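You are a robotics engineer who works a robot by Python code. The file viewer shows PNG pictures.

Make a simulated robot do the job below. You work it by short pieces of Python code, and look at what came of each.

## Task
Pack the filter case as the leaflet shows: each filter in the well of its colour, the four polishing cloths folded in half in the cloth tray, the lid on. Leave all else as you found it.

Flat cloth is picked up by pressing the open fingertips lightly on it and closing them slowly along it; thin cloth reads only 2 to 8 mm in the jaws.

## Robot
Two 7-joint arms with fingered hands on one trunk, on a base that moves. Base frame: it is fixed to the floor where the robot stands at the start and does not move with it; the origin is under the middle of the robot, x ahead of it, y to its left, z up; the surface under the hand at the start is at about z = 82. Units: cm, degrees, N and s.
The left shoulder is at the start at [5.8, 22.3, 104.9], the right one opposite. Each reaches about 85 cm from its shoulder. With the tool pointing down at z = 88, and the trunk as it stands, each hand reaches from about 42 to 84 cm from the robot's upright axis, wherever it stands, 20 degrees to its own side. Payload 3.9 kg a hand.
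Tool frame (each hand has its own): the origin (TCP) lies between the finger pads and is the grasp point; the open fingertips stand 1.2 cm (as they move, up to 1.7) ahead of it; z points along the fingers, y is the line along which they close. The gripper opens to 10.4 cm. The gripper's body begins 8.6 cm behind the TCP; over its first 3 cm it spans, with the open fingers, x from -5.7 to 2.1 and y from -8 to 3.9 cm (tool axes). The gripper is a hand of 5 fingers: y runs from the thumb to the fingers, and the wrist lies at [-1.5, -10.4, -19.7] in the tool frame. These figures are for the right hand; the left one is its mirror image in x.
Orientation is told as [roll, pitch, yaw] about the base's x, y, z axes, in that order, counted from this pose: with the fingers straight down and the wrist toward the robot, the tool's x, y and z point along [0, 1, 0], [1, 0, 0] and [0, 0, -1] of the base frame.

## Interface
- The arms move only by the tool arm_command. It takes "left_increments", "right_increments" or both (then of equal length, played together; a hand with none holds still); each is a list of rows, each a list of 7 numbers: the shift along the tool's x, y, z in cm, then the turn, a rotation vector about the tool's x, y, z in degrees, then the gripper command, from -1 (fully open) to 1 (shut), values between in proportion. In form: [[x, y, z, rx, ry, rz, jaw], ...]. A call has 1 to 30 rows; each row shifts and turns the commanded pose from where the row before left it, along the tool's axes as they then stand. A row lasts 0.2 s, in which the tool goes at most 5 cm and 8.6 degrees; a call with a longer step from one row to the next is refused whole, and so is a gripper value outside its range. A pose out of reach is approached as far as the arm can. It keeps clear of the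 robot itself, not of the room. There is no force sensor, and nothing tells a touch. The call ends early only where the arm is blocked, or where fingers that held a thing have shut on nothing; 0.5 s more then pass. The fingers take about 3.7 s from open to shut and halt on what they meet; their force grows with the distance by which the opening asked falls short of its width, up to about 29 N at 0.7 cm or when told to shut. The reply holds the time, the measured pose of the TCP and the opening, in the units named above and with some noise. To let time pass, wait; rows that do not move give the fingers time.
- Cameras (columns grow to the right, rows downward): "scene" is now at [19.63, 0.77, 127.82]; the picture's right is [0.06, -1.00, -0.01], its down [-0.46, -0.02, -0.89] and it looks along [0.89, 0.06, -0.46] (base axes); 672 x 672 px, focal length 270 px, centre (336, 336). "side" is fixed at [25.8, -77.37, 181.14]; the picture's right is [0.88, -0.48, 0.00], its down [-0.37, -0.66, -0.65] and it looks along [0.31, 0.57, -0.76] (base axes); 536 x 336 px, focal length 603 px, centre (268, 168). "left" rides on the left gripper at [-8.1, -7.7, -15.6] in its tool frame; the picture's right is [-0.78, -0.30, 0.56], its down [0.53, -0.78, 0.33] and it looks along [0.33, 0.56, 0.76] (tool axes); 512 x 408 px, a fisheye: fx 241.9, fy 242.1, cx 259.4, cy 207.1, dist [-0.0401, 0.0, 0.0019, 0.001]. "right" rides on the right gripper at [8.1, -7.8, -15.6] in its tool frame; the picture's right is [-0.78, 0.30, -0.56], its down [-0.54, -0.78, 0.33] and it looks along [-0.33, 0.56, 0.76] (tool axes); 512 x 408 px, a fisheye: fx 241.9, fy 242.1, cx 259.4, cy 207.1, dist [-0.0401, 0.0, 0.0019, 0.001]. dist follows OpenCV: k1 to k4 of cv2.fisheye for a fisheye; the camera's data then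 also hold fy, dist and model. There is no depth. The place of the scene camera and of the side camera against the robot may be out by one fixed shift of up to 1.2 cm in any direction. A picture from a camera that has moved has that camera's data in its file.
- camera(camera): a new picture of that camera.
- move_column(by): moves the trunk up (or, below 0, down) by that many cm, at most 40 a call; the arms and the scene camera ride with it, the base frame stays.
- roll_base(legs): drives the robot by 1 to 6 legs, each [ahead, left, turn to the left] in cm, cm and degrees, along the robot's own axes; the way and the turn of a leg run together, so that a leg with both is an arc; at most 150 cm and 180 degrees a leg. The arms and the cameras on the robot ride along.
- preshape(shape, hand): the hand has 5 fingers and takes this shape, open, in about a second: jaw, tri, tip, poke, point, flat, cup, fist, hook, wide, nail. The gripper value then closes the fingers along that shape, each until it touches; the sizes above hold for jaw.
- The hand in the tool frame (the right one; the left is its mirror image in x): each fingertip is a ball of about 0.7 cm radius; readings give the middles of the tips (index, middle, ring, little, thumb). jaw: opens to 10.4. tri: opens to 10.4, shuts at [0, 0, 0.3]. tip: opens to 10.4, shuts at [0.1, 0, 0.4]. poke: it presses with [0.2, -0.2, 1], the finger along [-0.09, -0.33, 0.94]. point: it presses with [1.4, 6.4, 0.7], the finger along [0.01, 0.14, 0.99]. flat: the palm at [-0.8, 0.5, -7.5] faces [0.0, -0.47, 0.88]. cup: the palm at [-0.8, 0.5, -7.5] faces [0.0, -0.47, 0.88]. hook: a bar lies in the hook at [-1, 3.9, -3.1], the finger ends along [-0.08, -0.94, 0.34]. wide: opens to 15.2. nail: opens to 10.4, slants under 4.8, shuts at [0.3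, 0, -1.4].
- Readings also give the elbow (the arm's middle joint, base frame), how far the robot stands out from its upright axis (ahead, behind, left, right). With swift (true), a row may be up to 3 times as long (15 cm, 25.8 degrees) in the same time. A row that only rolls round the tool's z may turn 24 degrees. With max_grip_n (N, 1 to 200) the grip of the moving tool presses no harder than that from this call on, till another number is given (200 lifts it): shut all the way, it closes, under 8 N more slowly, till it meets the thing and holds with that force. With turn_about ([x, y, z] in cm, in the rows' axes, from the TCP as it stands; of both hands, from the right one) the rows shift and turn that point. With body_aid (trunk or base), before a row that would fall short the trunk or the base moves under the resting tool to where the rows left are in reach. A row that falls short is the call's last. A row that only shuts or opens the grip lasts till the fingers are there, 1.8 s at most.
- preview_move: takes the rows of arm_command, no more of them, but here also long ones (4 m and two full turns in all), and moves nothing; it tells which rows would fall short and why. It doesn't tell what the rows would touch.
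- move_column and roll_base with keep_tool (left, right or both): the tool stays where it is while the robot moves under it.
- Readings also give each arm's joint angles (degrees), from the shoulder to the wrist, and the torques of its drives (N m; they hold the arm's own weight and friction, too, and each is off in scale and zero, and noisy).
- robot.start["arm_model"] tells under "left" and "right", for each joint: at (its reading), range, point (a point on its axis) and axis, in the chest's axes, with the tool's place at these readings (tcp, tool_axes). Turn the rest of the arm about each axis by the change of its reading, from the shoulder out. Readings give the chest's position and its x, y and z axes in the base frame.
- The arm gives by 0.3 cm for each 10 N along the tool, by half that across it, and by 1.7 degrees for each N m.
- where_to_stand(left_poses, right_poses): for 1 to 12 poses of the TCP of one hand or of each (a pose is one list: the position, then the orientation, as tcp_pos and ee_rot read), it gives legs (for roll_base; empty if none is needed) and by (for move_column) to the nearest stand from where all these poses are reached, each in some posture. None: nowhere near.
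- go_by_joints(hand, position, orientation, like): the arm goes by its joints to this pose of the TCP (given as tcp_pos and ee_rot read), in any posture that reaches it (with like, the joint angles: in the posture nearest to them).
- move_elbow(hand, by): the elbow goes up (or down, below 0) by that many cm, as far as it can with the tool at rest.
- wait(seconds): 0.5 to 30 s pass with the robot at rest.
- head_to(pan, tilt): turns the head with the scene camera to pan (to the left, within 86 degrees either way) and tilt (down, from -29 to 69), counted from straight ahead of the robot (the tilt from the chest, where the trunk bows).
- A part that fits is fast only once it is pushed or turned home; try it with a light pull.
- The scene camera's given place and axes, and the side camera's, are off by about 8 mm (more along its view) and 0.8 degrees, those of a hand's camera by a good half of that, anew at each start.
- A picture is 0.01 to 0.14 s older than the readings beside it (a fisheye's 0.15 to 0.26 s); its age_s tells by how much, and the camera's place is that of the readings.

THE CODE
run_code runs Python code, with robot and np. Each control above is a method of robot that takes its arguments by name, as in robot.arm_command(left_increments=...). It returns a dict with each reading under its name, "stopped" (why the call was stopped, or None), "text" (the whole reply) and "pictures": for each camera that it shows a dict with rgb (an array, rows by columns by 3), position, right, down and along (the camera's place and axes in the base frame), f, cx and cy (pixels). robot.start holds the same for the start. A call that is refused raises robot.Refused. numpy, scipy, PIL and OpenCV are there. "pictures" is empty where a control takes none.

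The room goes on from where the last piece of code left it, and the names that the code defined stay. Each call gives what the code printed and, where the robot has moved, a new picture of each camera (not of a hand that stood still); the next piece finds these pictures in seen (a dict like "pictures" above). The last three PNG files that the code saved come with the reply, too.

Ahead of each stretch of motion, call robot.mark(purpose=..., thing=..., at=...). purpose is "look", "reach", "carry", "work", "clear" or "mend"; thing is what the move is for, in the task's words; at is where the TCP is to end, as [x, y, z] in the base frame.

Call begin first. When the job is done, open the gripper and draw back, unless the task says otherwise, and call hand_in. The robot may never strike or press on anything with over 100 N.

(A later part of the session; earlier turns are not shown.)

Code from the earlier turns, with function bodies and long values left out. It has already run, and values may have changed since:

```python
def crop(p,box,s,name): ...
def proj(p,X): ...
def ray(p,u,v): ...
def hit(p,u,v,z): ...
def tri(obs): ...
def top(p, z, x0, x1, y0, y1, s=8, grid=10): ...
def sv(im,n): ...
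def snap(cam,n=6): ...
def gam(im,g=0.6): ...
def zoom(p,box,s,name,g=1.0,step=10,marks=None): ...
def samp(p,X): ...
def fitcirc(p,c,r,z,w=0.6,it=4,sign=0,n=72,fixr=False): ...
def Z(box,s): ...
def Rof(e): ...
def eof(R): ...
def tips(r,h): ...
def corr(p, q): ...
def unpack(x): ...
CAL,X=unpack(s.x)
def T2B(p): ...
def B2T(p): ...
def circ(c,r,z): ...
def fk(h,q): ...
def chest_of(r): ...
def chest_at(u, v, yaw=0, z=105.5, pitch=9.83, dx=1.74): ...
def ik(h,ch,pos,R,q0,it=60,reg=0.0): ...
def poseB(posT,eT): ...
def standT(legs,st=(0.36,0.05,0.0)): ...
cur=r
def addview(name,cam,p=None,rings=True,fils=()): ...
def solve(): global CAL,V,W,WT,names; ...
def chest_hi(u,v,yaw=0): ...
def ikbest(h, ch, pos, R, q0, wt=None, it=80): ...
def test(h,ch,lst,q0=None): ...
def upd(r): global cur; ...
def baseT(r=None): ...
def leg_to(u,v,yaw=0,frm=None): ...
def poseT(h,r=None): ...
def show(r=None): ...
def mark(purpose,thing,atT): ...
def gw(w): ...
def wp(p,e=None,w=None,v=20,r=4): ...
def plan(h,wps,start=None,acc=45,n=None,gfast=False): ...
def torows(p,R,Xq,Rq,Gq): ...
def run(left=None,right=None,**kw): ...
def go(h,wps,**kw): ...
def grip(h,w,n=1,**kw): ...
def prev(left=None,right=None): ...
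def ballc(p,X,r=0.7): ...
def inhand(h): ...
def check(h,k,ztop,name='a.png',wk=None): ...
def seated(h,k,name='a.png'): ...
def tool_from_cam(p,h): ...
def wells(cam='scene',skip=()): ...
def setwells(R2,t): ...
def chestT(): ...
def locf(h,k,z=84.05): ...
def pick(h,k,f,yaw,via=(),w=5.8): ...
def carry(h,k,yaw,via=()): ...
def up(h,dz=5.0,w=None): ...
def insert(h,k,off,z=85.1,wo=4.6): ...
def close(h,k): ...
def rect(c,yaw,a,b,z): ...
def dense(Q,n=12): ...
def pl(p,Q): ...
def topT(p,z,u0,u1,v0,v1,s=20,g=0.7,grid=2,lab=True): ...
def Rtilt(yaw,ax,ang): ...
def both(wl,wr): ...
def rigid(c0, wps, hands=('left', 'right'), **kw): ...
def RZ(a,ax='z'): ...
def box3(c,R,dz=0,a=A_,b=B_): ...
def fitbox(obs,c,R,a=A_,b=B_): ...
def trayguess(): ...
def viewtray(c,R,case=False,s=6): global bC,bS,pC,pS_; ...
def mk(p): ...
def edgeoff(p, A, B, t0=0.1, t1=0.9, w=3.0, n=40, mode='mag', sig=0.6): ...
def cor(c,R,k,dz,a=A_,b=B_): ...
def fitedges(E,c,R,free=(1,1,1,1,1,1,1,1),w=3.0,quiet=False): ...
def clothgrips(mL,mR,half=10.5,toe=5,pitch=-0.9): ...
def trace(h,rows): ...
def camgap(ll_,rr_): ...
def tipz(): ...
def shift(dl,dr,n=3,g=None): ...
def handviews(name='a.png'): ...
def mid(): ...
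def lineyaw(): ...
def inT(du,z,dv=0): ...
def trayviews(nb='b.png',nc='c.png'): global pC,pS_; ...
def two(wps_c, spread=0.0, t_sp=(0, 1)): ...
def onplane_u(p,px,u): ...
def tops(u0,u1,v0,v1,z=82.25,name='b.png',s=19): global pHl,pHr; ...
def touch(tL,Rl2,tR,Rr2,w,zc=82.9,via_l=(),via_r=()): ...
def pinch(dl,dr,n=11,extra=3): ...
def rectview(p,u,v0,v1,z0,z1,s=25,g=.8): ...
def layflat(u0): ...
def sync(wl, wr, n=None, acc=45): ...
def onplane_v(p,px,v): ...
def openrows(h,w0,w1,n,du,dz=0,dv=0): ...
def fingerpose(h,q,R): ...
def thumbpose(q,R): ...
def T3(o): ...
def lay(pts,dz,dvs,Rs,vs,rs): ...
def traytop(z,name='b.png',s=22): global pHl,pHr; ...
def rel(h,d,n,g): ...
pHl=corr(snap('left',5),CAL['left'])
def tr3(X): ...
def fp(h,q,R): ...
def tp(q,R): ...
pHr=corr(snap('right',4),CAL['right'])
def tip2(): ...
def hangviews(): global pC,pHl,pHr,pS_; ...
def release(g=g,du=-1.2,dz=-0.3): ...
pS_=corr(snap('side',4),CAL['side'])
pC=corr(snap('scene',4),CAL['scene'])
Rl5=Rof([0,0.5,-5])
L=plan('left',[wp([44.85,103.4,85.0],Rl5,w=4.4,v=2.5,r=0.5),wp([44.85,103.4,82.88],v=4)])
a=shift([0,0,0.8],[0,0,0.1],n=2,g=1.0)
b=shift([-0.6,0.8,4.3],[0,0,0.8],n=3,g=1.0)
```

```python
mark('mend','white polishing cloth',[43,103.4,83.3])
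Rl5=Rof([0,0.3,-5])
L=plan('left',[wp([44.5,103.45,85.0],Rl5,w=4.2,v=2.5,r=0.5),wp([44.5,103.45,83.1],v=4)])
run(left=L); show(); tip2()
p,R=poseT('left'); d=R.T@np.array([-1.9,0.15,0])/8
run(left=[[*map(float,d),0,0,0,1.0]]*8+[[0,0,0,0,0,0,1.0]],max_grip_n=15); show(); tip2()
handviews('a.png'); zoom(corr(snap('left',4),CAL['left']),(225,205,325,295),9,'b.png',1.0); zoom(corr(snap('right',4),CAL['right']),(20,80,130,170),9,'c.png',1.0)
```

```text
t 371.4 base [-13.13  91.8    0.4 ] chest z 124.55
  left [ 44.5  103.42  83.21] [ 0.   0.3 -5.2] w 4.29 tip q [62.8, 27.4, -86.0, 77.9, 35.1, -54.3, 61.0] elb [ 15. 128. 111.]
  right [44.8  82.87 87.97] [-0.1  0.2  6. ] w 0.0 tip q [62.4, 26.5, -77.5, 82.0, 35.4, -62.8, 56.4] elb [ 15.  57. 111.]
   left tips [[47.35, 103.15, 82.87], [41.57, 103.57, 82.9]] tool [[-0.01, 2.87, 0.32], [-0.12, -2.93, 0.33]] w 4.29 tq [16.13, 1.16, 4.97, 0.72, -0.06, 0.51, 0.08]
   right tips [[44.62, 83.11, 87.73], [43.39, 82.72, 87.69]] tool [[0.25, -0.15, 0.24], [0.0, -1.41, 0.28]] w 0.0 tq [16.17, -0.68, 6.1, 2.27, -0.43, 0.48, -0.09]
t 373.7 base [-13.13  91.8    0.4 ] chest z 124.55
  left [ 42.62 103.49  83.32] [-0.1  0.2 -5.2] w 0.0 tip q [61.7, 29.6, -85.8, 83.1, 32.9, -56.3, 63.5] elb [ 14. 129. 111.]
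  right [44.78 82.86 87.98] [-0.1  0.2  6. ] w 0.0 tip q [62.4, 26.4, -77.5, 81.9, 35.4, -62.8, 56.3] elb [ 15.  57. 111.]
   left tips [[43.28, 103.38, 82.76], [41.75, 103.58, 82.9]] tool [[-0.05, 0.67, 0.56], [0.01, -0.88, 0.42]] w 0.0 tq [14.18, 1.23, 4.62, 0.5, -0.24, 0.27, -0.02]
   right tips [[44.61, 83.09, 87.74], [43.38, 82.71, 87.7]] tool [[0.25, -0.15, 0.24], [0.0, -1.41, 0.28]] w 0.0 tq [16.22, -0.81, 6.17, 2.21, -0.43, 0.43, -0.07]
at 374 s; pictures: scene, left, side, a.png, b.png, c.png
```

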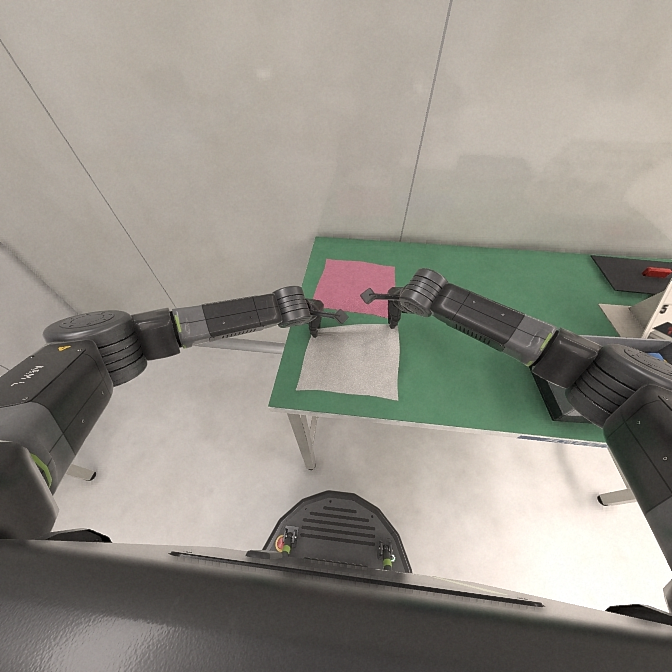

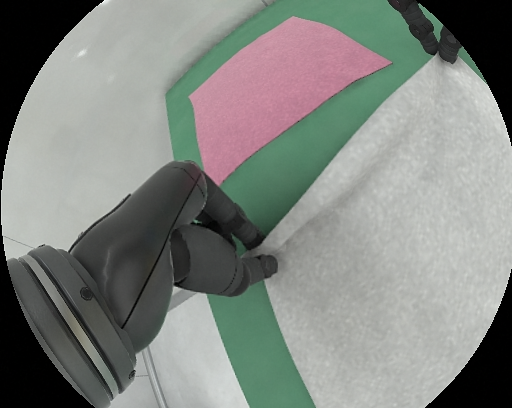

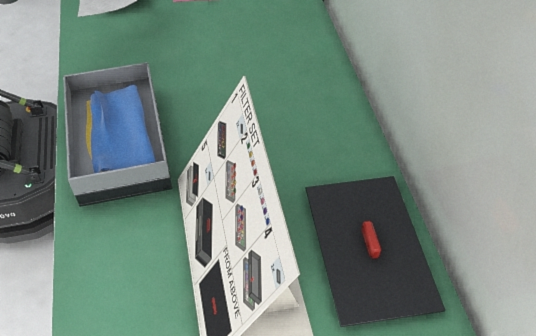

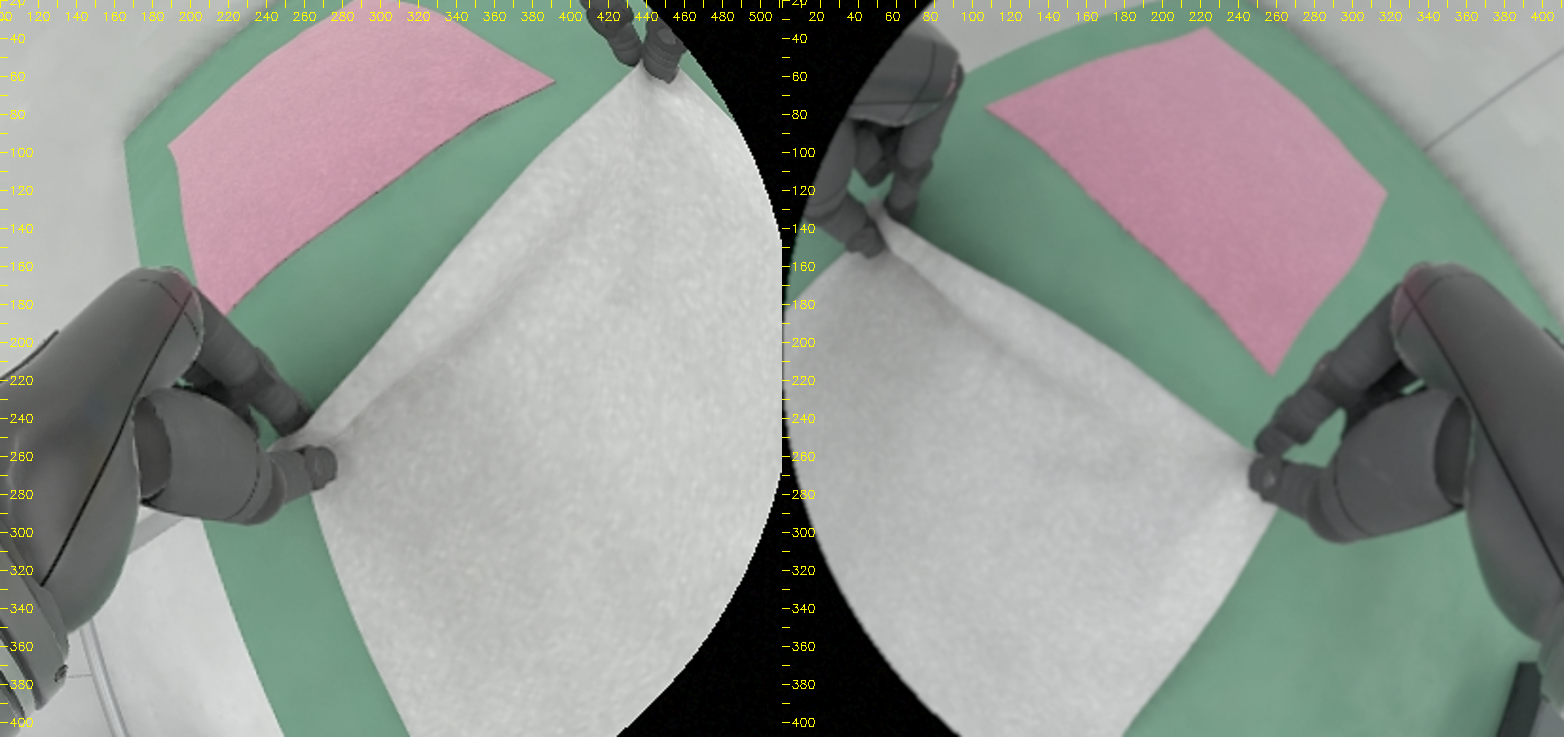

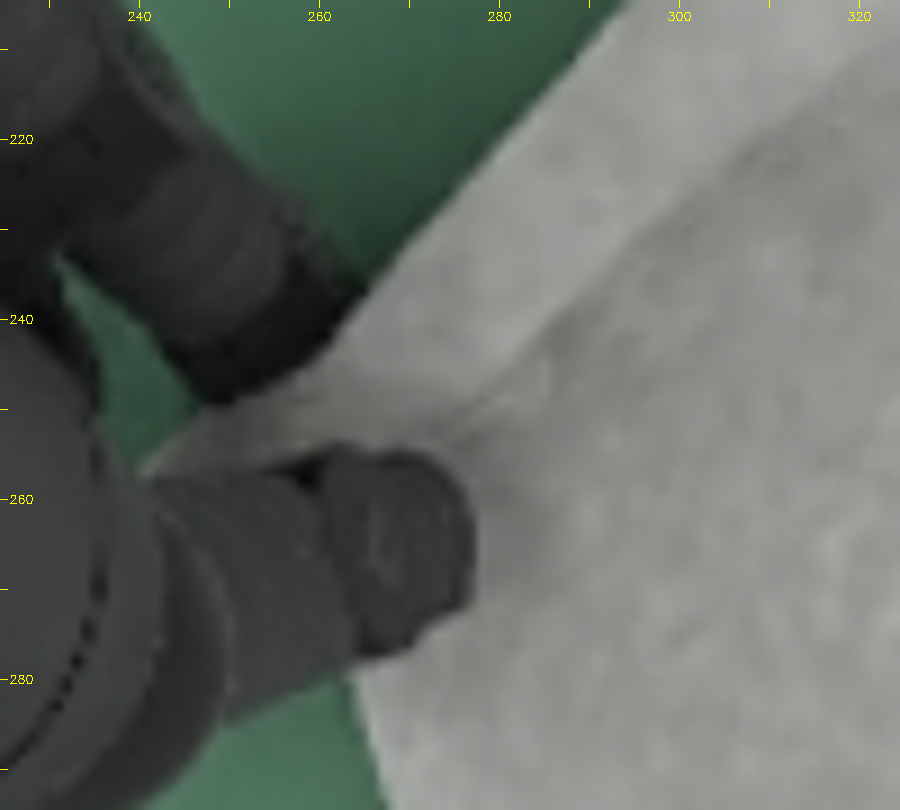

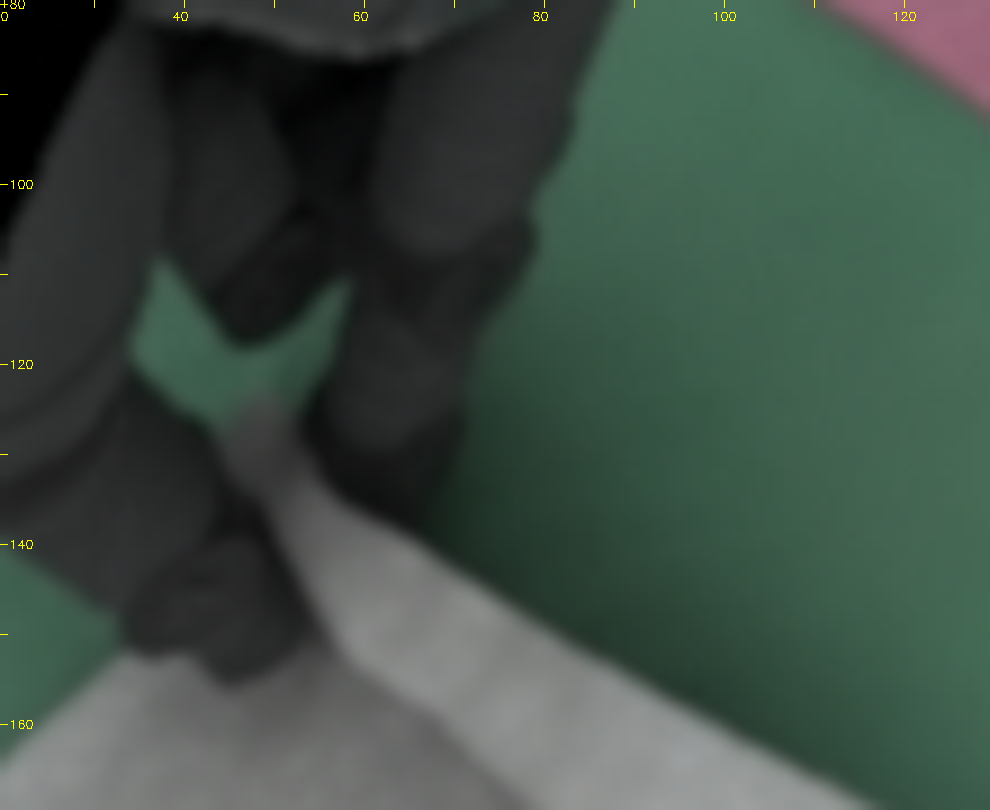

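```python
mark('carry','white polishing cloth',[43.5,93.5,89])
a=shift([0,0,0.8],[0,0,0.1],n=2,g=1.0); b=shift([0,0.6,4.8],[-0.4,0,0.9],n=3,g=1.0)
run(left=a['left']+b['left'],right=a['right']+b['right']); show(); tip2()
handviews('a.png')
```

```text
t 375.9 base [-13.13  91.8    0.4 ] chest z 124.56
  left [ 42.55 104.18  88.7 ] [ 0.   0.2 -5.2] w 0.0 tip q [66.5, 32.9, -84.4, 89.7, 37.8, -61.7, 62.0] elb [ 14. 131. 113.]
  right [44.43 82.92 88.99] [0.  0.2 6. ] w 0.0 tip q [62.9, 27.1, -77.1, 84.0, 35.8, -64.4, 56.7] elb [ 15.  57. 111.]
   left tips [[42.98, 103.91, 88.35], [41.56, 104.24, 88.29]] tool [[-0.23, 0.46, 0.35], [-0.03, -0.99, 0.41]] w 0.0 tq [16.94, 1.61, 5.87, -0.17, -0.48, 0.39, -0.07]
   right tips [[44.25, 83.15, 88.75], [43.03, 82.77, 88.71]] tool [[0.25, -0.15, 0.24], [0.0, -1.41, 0.28]] w 0.0 tq [16.46, -0.01, 6.29, 1.61, -0.52, 0.12, -0.13]
at 376 s; pictures: scene, right, left, side, a.png
```

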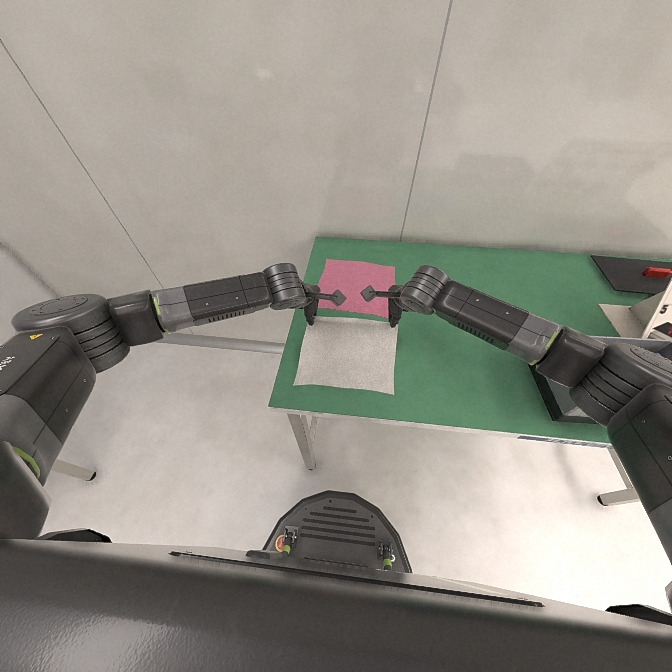

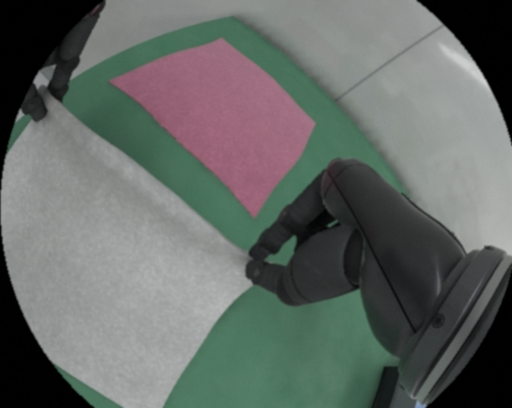

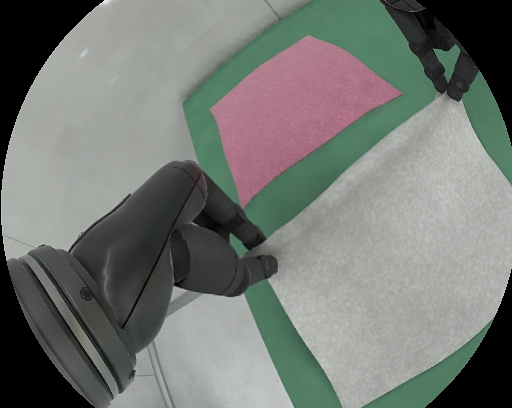

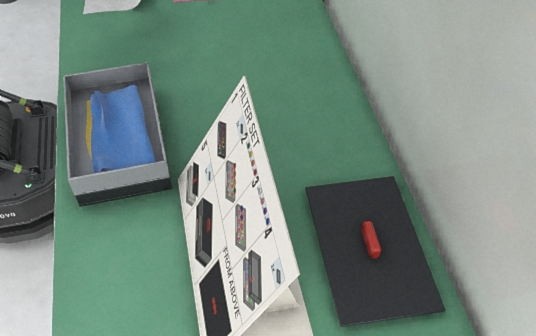

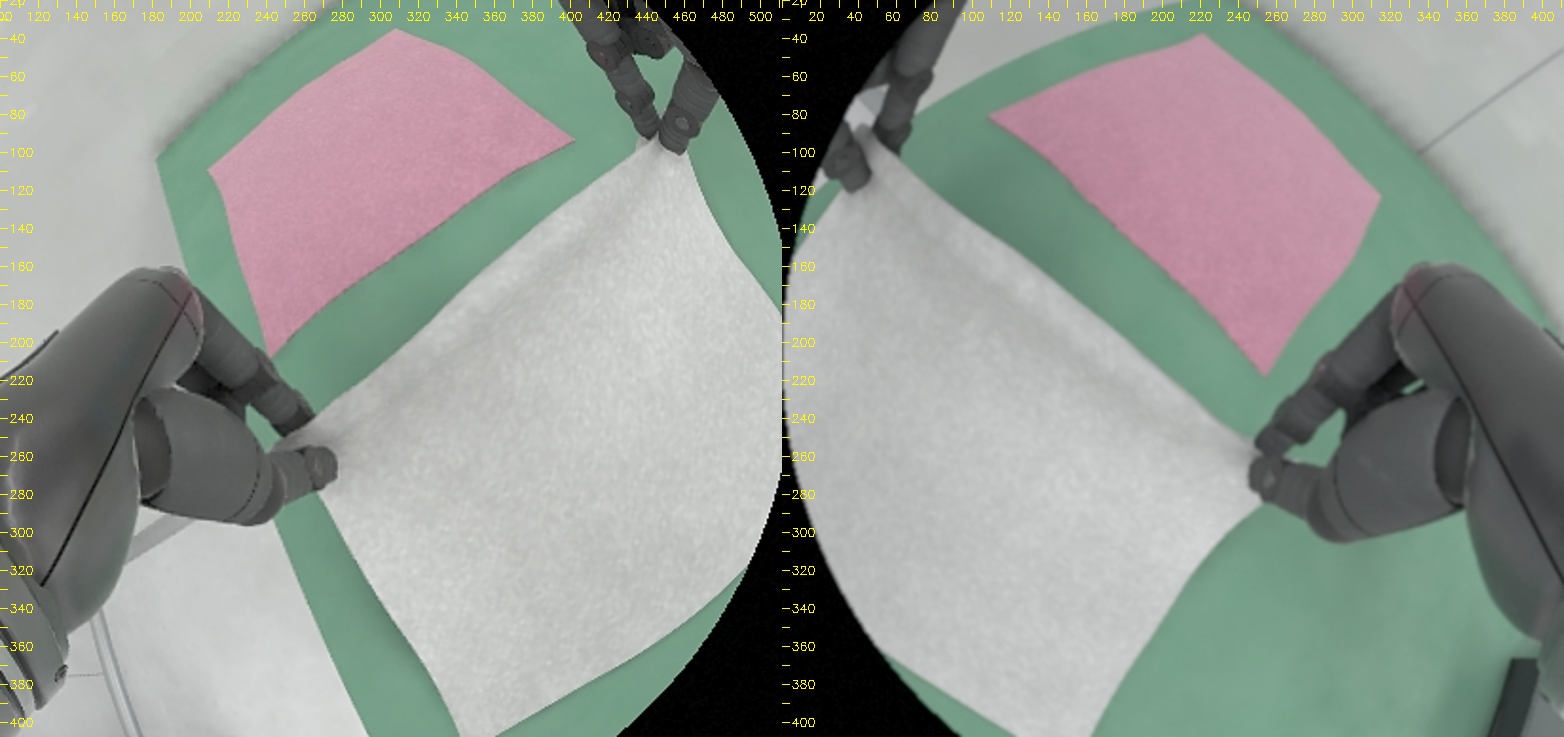

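```python
mark('carry','white polishing cloth',[38.8,30.8,115])
b0=baseT(); RS={'left':Rof([0,0,2.6-5]),'right':Rof([0,0,2.6+5])}
m=sync([wp([40,104.0,103],v=18,r=7),wp([b0[0]+52.6,b0[1]+10.3,115],Rof([0,0,3-5]),v=18)],[wp([41.2,82.6,103],v=18,r=7),wp([b0[0]+53.8,b0[1]-11.1,115],Rof([0,0,3+5]),v=18)])
t=robot.preview_move(left_increments=m['left'],right_increments=m['right'])['text']; print(len(m['left']),camgap(m['left'],m['right']).min(),t[:200])
def hangviews(u=31):
    global pS_,pC,pHl,pHr
    pS_=corr(snap('side',4),CAL['side']); pC=corr(snap('scene',4),CAL['scene']); handviews('a.png')
    pHl=corr(snap('left',3),CAL['left']); pHr=corr(snap('right',3),CAL['right'])
    zoom(pS_,(30,0,190,200),5,'c.png',0.8)
    uv=proj(pC,T2B([u,30.6,102])).astype(int); zoom(pC,(uv[0]-110,uv[1]-90,uv[0]+110,uv[1]+100),5,'b.png',0.8)
if t.startswith('every row'):
    run(**m)
    upd(robot.roll_base(legs=[leg_to(-14.5,31.2,0)])); show(); hangviews(38)
```

```text
10 6.1 every row is in reach
left fingertips at the last pose, as now bent (base frame): [[68.4, 85.5, 114.6], [68.0, 86.6, 120.9], [68.4, 88.3, 121.5], [68.6, 89.5, 122.0], [67.0, 86.1, 114.6]]
right finger
t 383.0 base [-14.58  31.49   0.5 ] chest z 124.4
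  left [ 38.25  41.25 115.01] [-0.1  0.1 -1.8] w 0.0 tip q [91.8, 31.8, -73.0, 100.3, 60.9, -90.8, 61.8] elb [ 15.  69. 126.]
  right [ 39.3   19.84 114.99] [ 0.1 -0.1  8.1] w 0.0 tip q [85.0, 33.3, -63.7, 99.2, 58.8, -91.0, 50.2] elb [ 15.  -7. 123.]
at 383 s; pictures: scene, right, left, side, a.png, c.png, b.png
```

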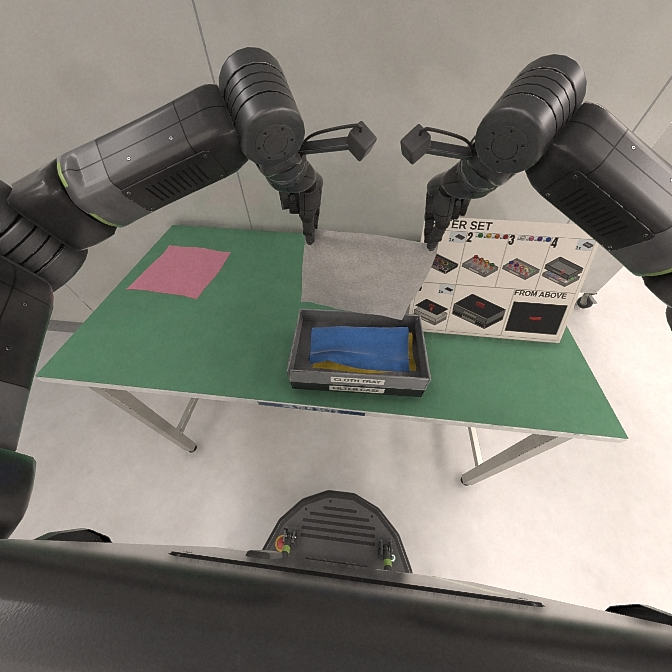

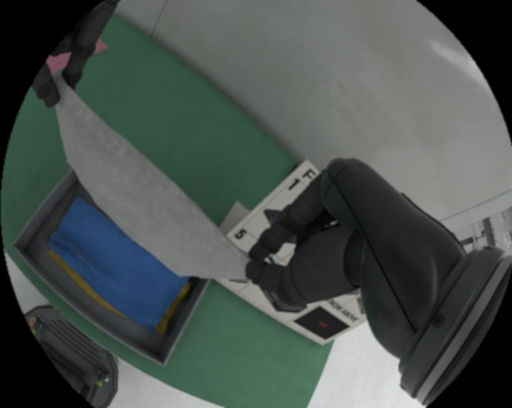

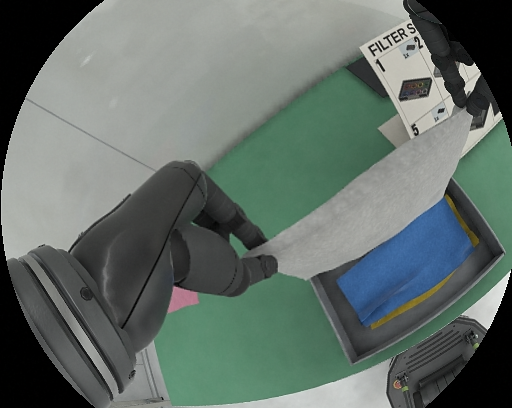

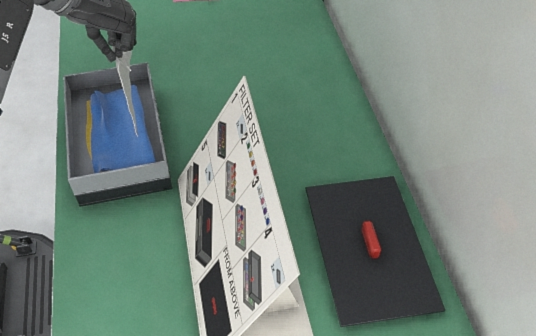

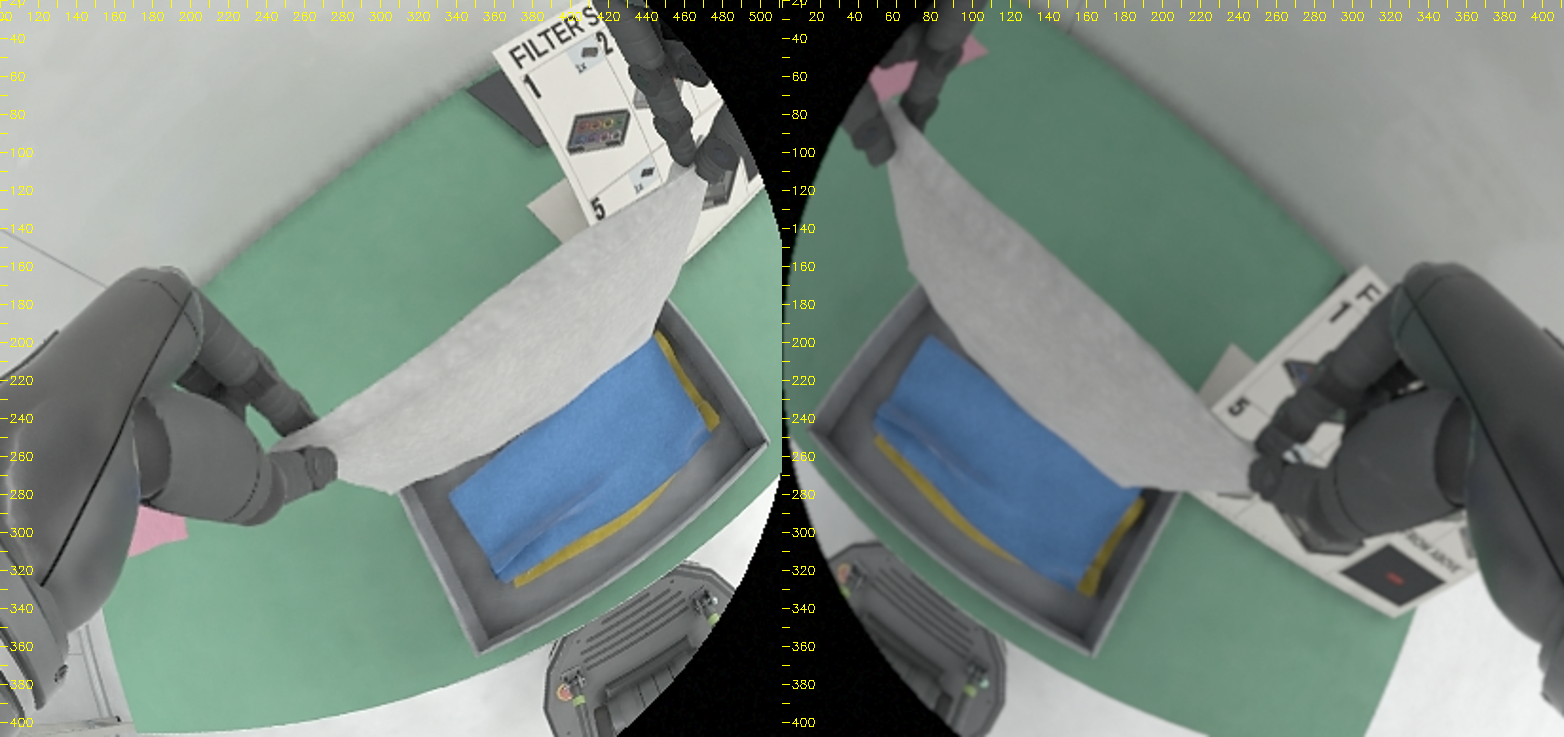

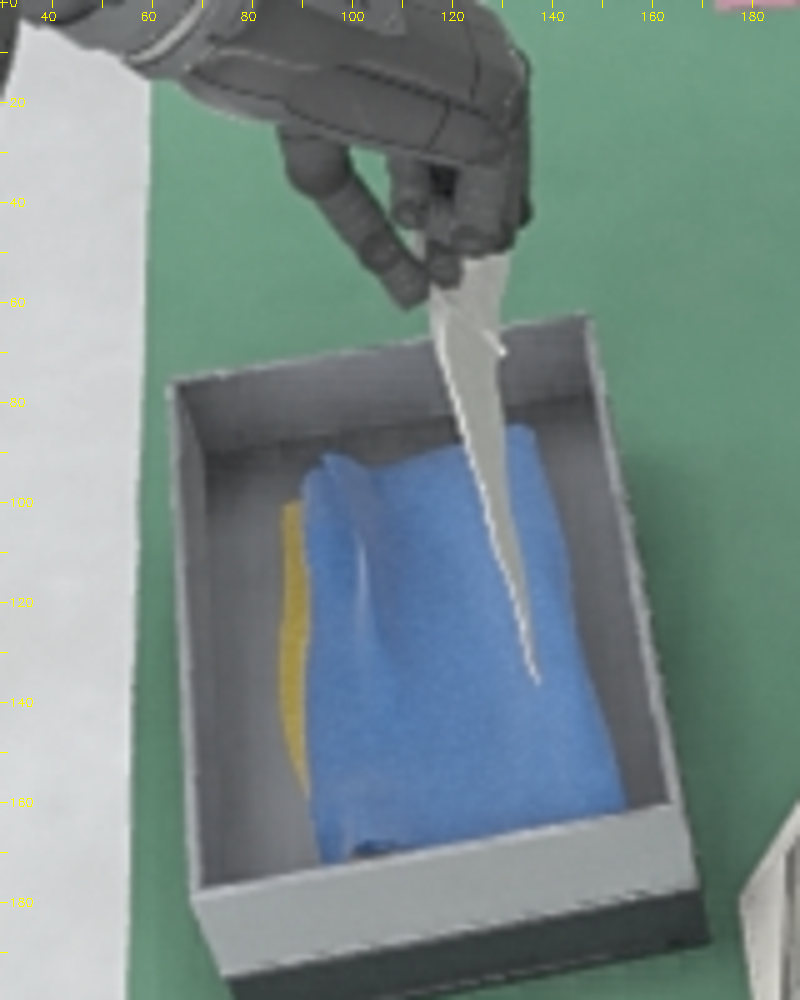

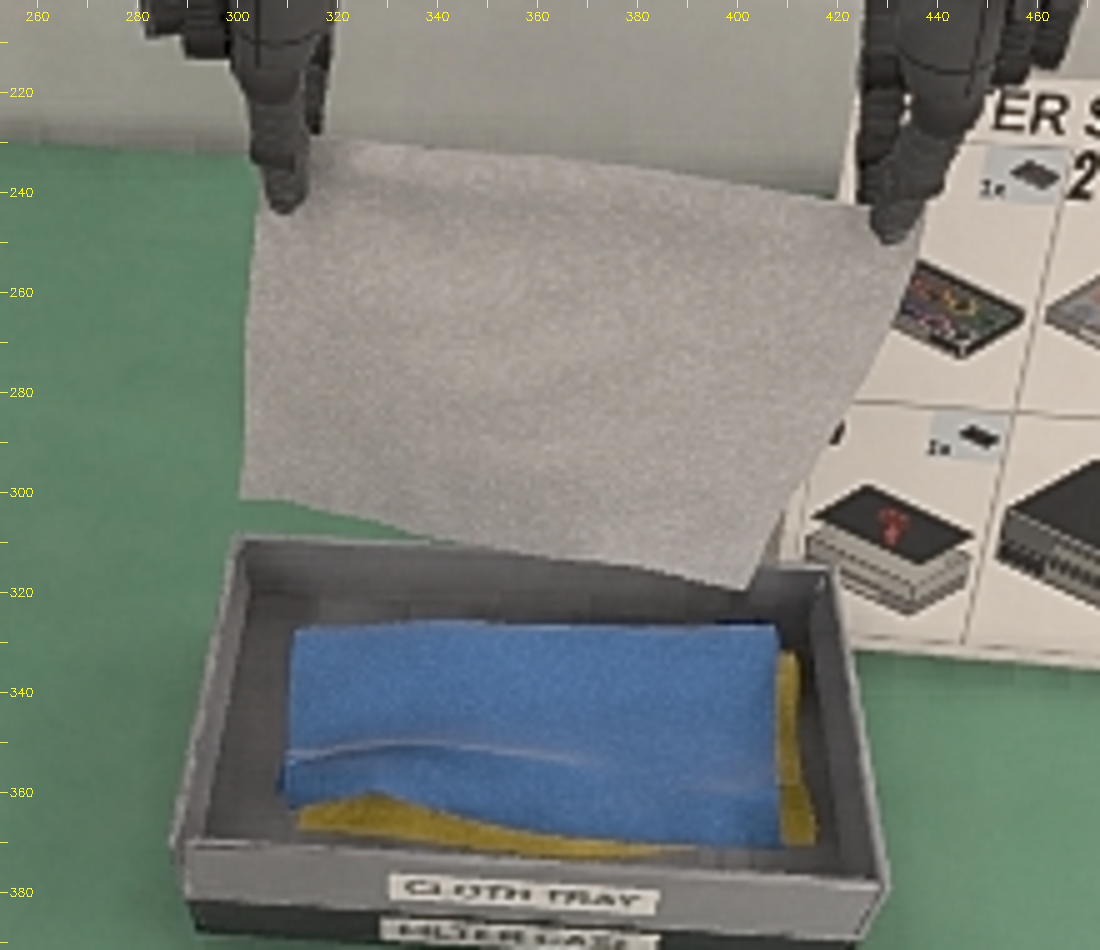

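```python
BL_=T3([(pC,300.4,301.2),(pHl,304,280),(pHr,66,161)])
BR_=T3([(pC,401.7,319.5),(pS_,137.2,136.6),(pHr,180,275.5)])
print(np.linalg.norm(BL_-BR_)); print([tr3(onplane_v(pS_,(130.5,70),v)) for v in (18.3,19.3)])
for h in ['left','right']: print(h,tr3(B2T(tips(cur,h))[[0,4]]).tolist(),tr3(poseT(h)[0]))
```

```text
[39.65 45.51 96.21] tray [ 6.62 14.6  96.21] [[-0.2, -0.1], [0.6, 0.2], [0.2, -0.4]]
[38.98 20.59 93.46] tray [  4.82 -10.26  93.46] [[0.7, -0.1], [0.1, 0.0], [-1.0, -0.4]]
25.0781783530031
[array([[  6.49, -12.63, 112.24]]), array([[  6.45, -11.62, 111.43]])]
left [[5.47, 10.14, 114.66], [4.04, 10.45, 114.6]] [[  5.03  10.41 115.01]]
right [[4.93, -10.79, 114.75], [3.7, -11.16, 114.71]] [[  5.11 -11.02 114.99]]
at 383 s; pictures: none, as the robot has not moved
```

```python
OFFP={'left':np.array([-0.28,-0.1]),'right':np.array([-0.8,0.05])}
DZ={'left':-2.3,'right':0}; DV={'left':10.3,'right':-10.9}
mark('work','white polishing cloth',inT(-7.2,96.3))
m=lay([({'left':4.2,'right':5.1},111.4),({'left':3.9,'right':4.8},109.3),({'left':1.6,'right':2.3},107.7),(-7.5,97.4)],DZ,DV,RS,[10,7,9,11],[1.5,1,1.5,0])
t=robot.preview_move(left_increments=m['left'],right_increments=m['right'])['text']; print(len(m['left']),camgap(m['left'],m['right']).min(),t[:100])
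if t.startswith('every row'):
    run(**m); show(); handviews('a.png'); traytop(87.7)
    pS_=corr(snap('side',4),CAL['side']); zoom(pS_,(50,20,200,200),5.5,'c.png',0.8)
```

```text
14 6.2 every row is in reach
left fingertips at the last pose, as now bent (base frame): [[37.3, 30.9, 94.7
t 386.4 base [-14.59  31.47   0.5 ] chest z 124.47
  left [25.99 40.7  95.11] [ 0.   0.1 -2.3] w 0.0 tip q [68.6, 38.8, -86.4, 126.0, 33.7, -87.6, 84.0] elb [ 12.  73. 115.]
  right [27.45 19.48 97.43] [0.  0.  7.6] w 0.0 tip q [62.2, 44.2, -73.4, 126.5, 37.0, -85.6, 69.4] elb [  9. -12. 113.]
at 387 s; pictures: scene, right, left, side, a.png, b.png, c.png
```

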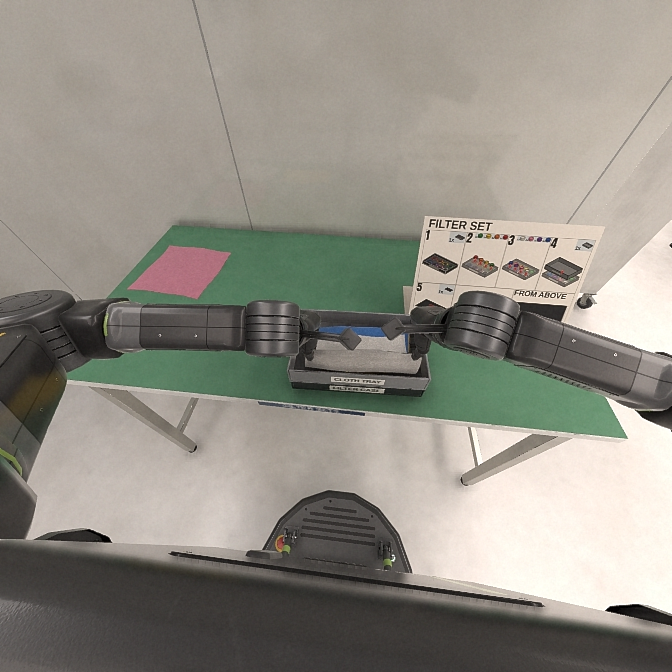

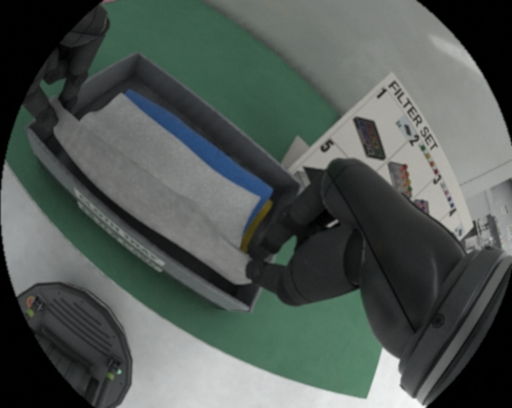

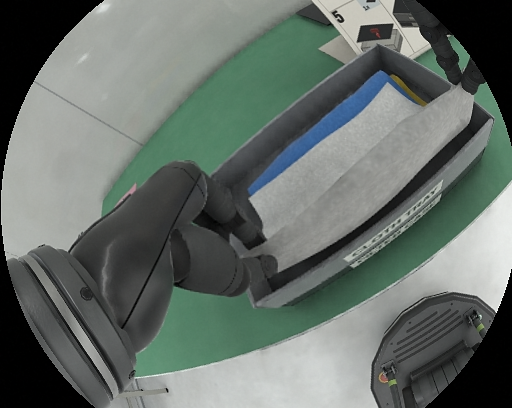

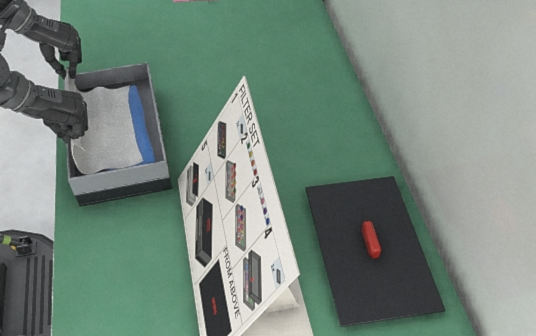

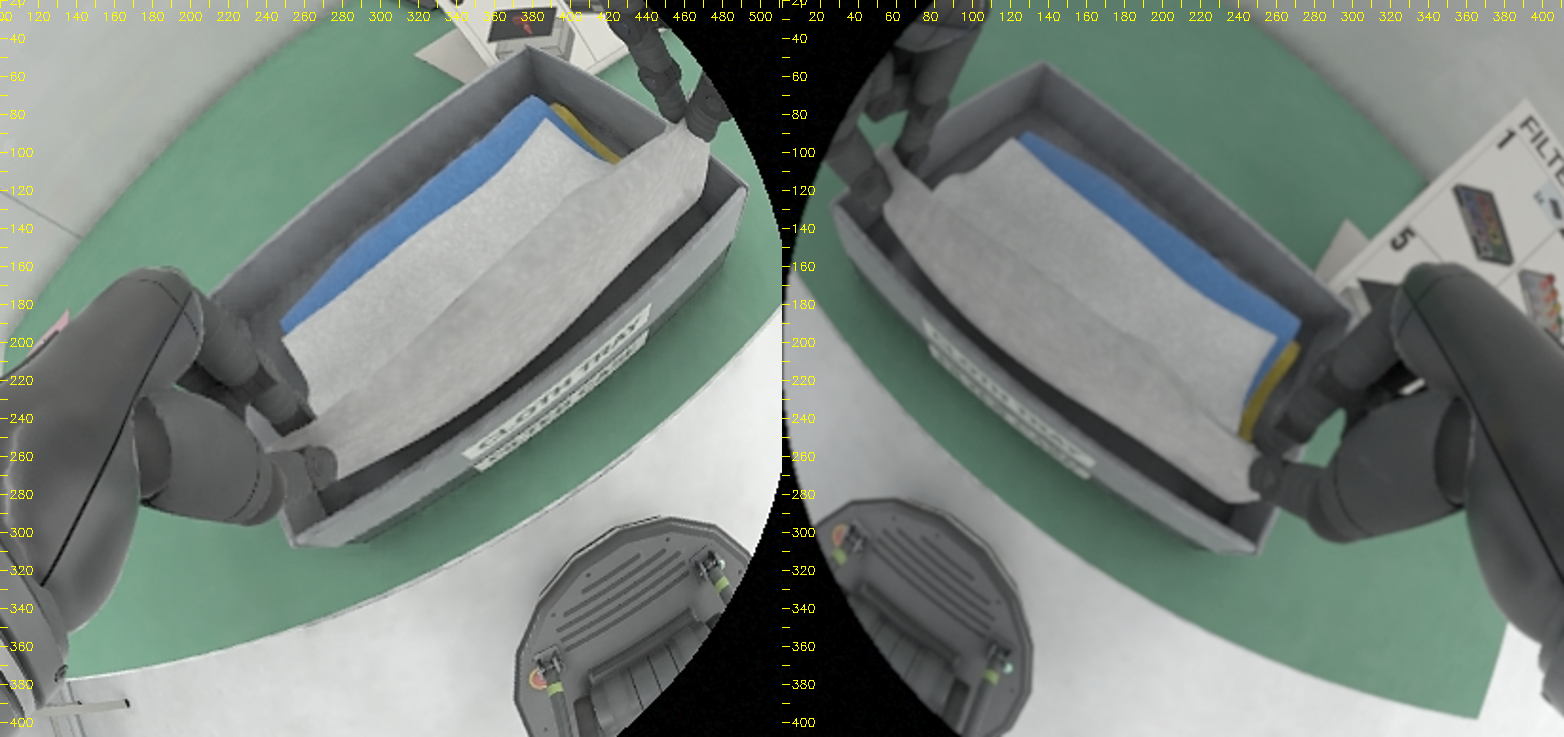

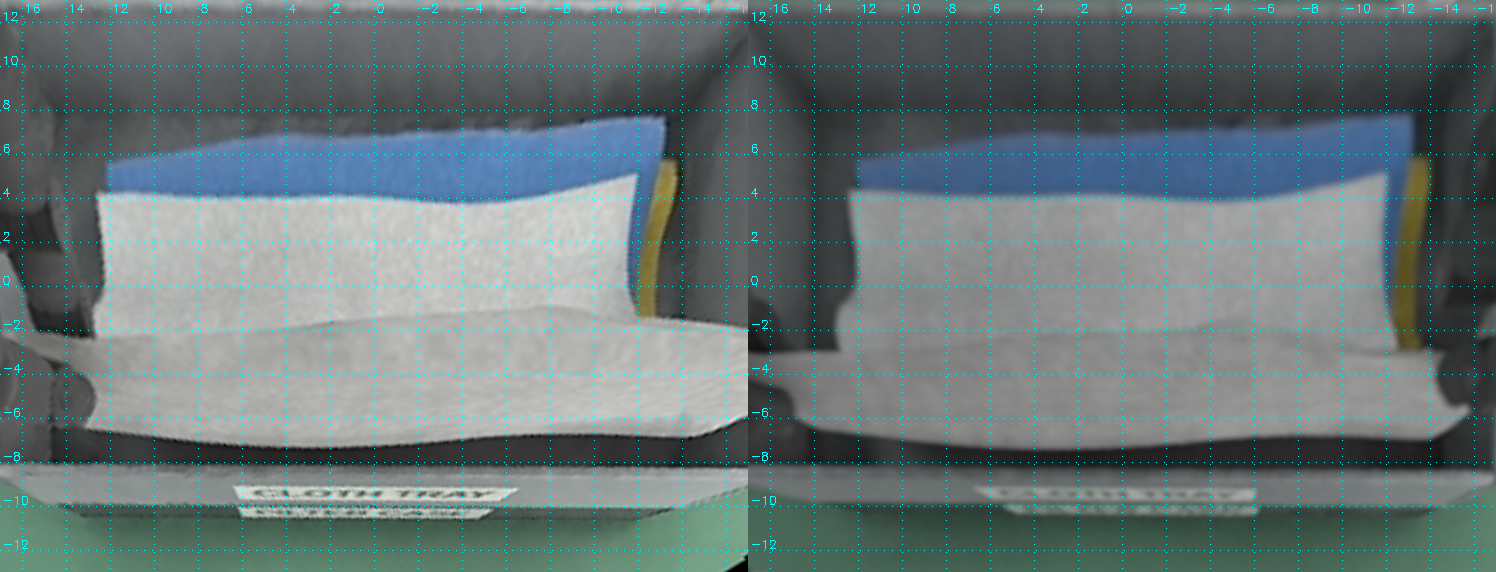

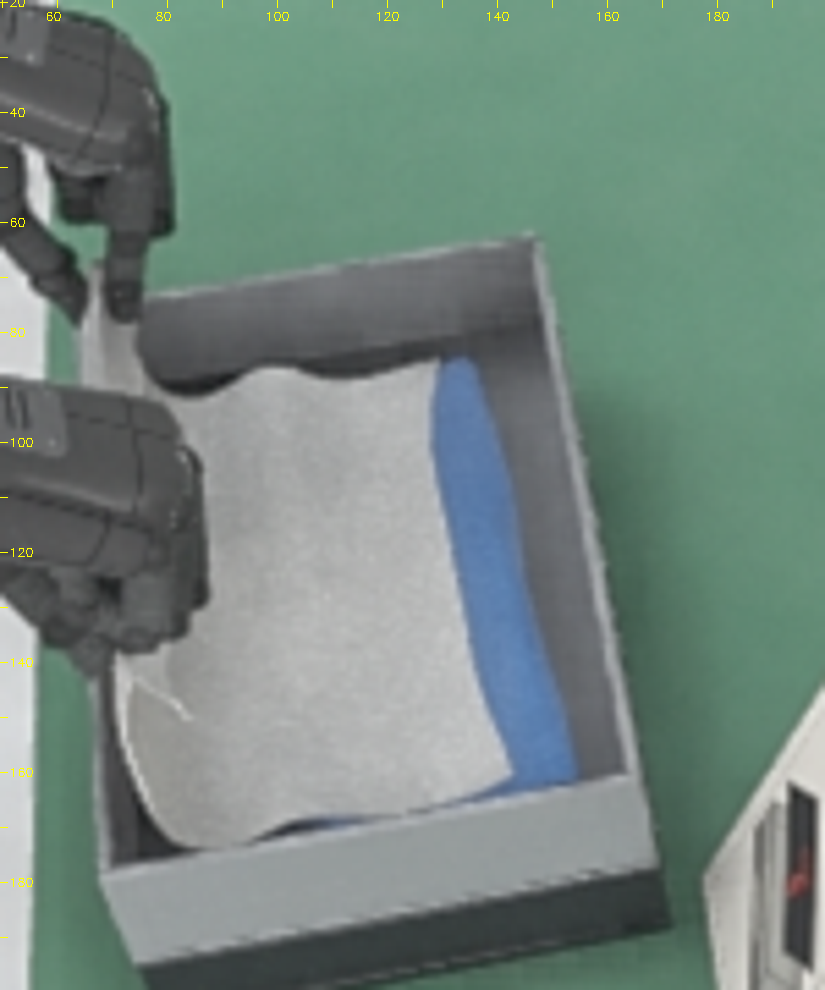

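```python
mark('work','white polishing cloth',inT(0.7,90))
DV={'left':10.4,'right':-10.6}
m=lay([({'left':-4.2,'right':-3.2},{'left':93.0,'right':94.2}),({'left':-0.1,'right':1.8},{'left':91.6,'right':91.7}),({'left':-0.7,'right':1.2},{'left':90.0,'right':89.8})],DZ,DV,RS,[10,10,5],[3,0.8,0])
run(**m); show(); handviews('a.png'); traytop(88.0)
pS_=corr(snap('side',4),CAL['side']); zoom(pS_,(50,20,200,200),5.5,'c.png',0.8)
```

```text
t 388.9 base [-14.59  31.47   0.5 ] chest z 124.46
  left [32.87 41.16 90.03] [-0.   0.1 -2.2] w 0.0 tip q [66.8, 36.0, -88.6, 108.9, 31.8, -74.4, 78.1] elb [ 12.  71. 114.]
  right [36.2  20.12 89.82] [0.  0.  7.6] w 0.0 tip q [59.4, 36.9, -76.8, 102.9, 32.7, -69.8, 62.0] elb [ 11.  -9. 111.]
at 389 s; pictures: scene, right, left, side, a.png, b.png, c.png
```

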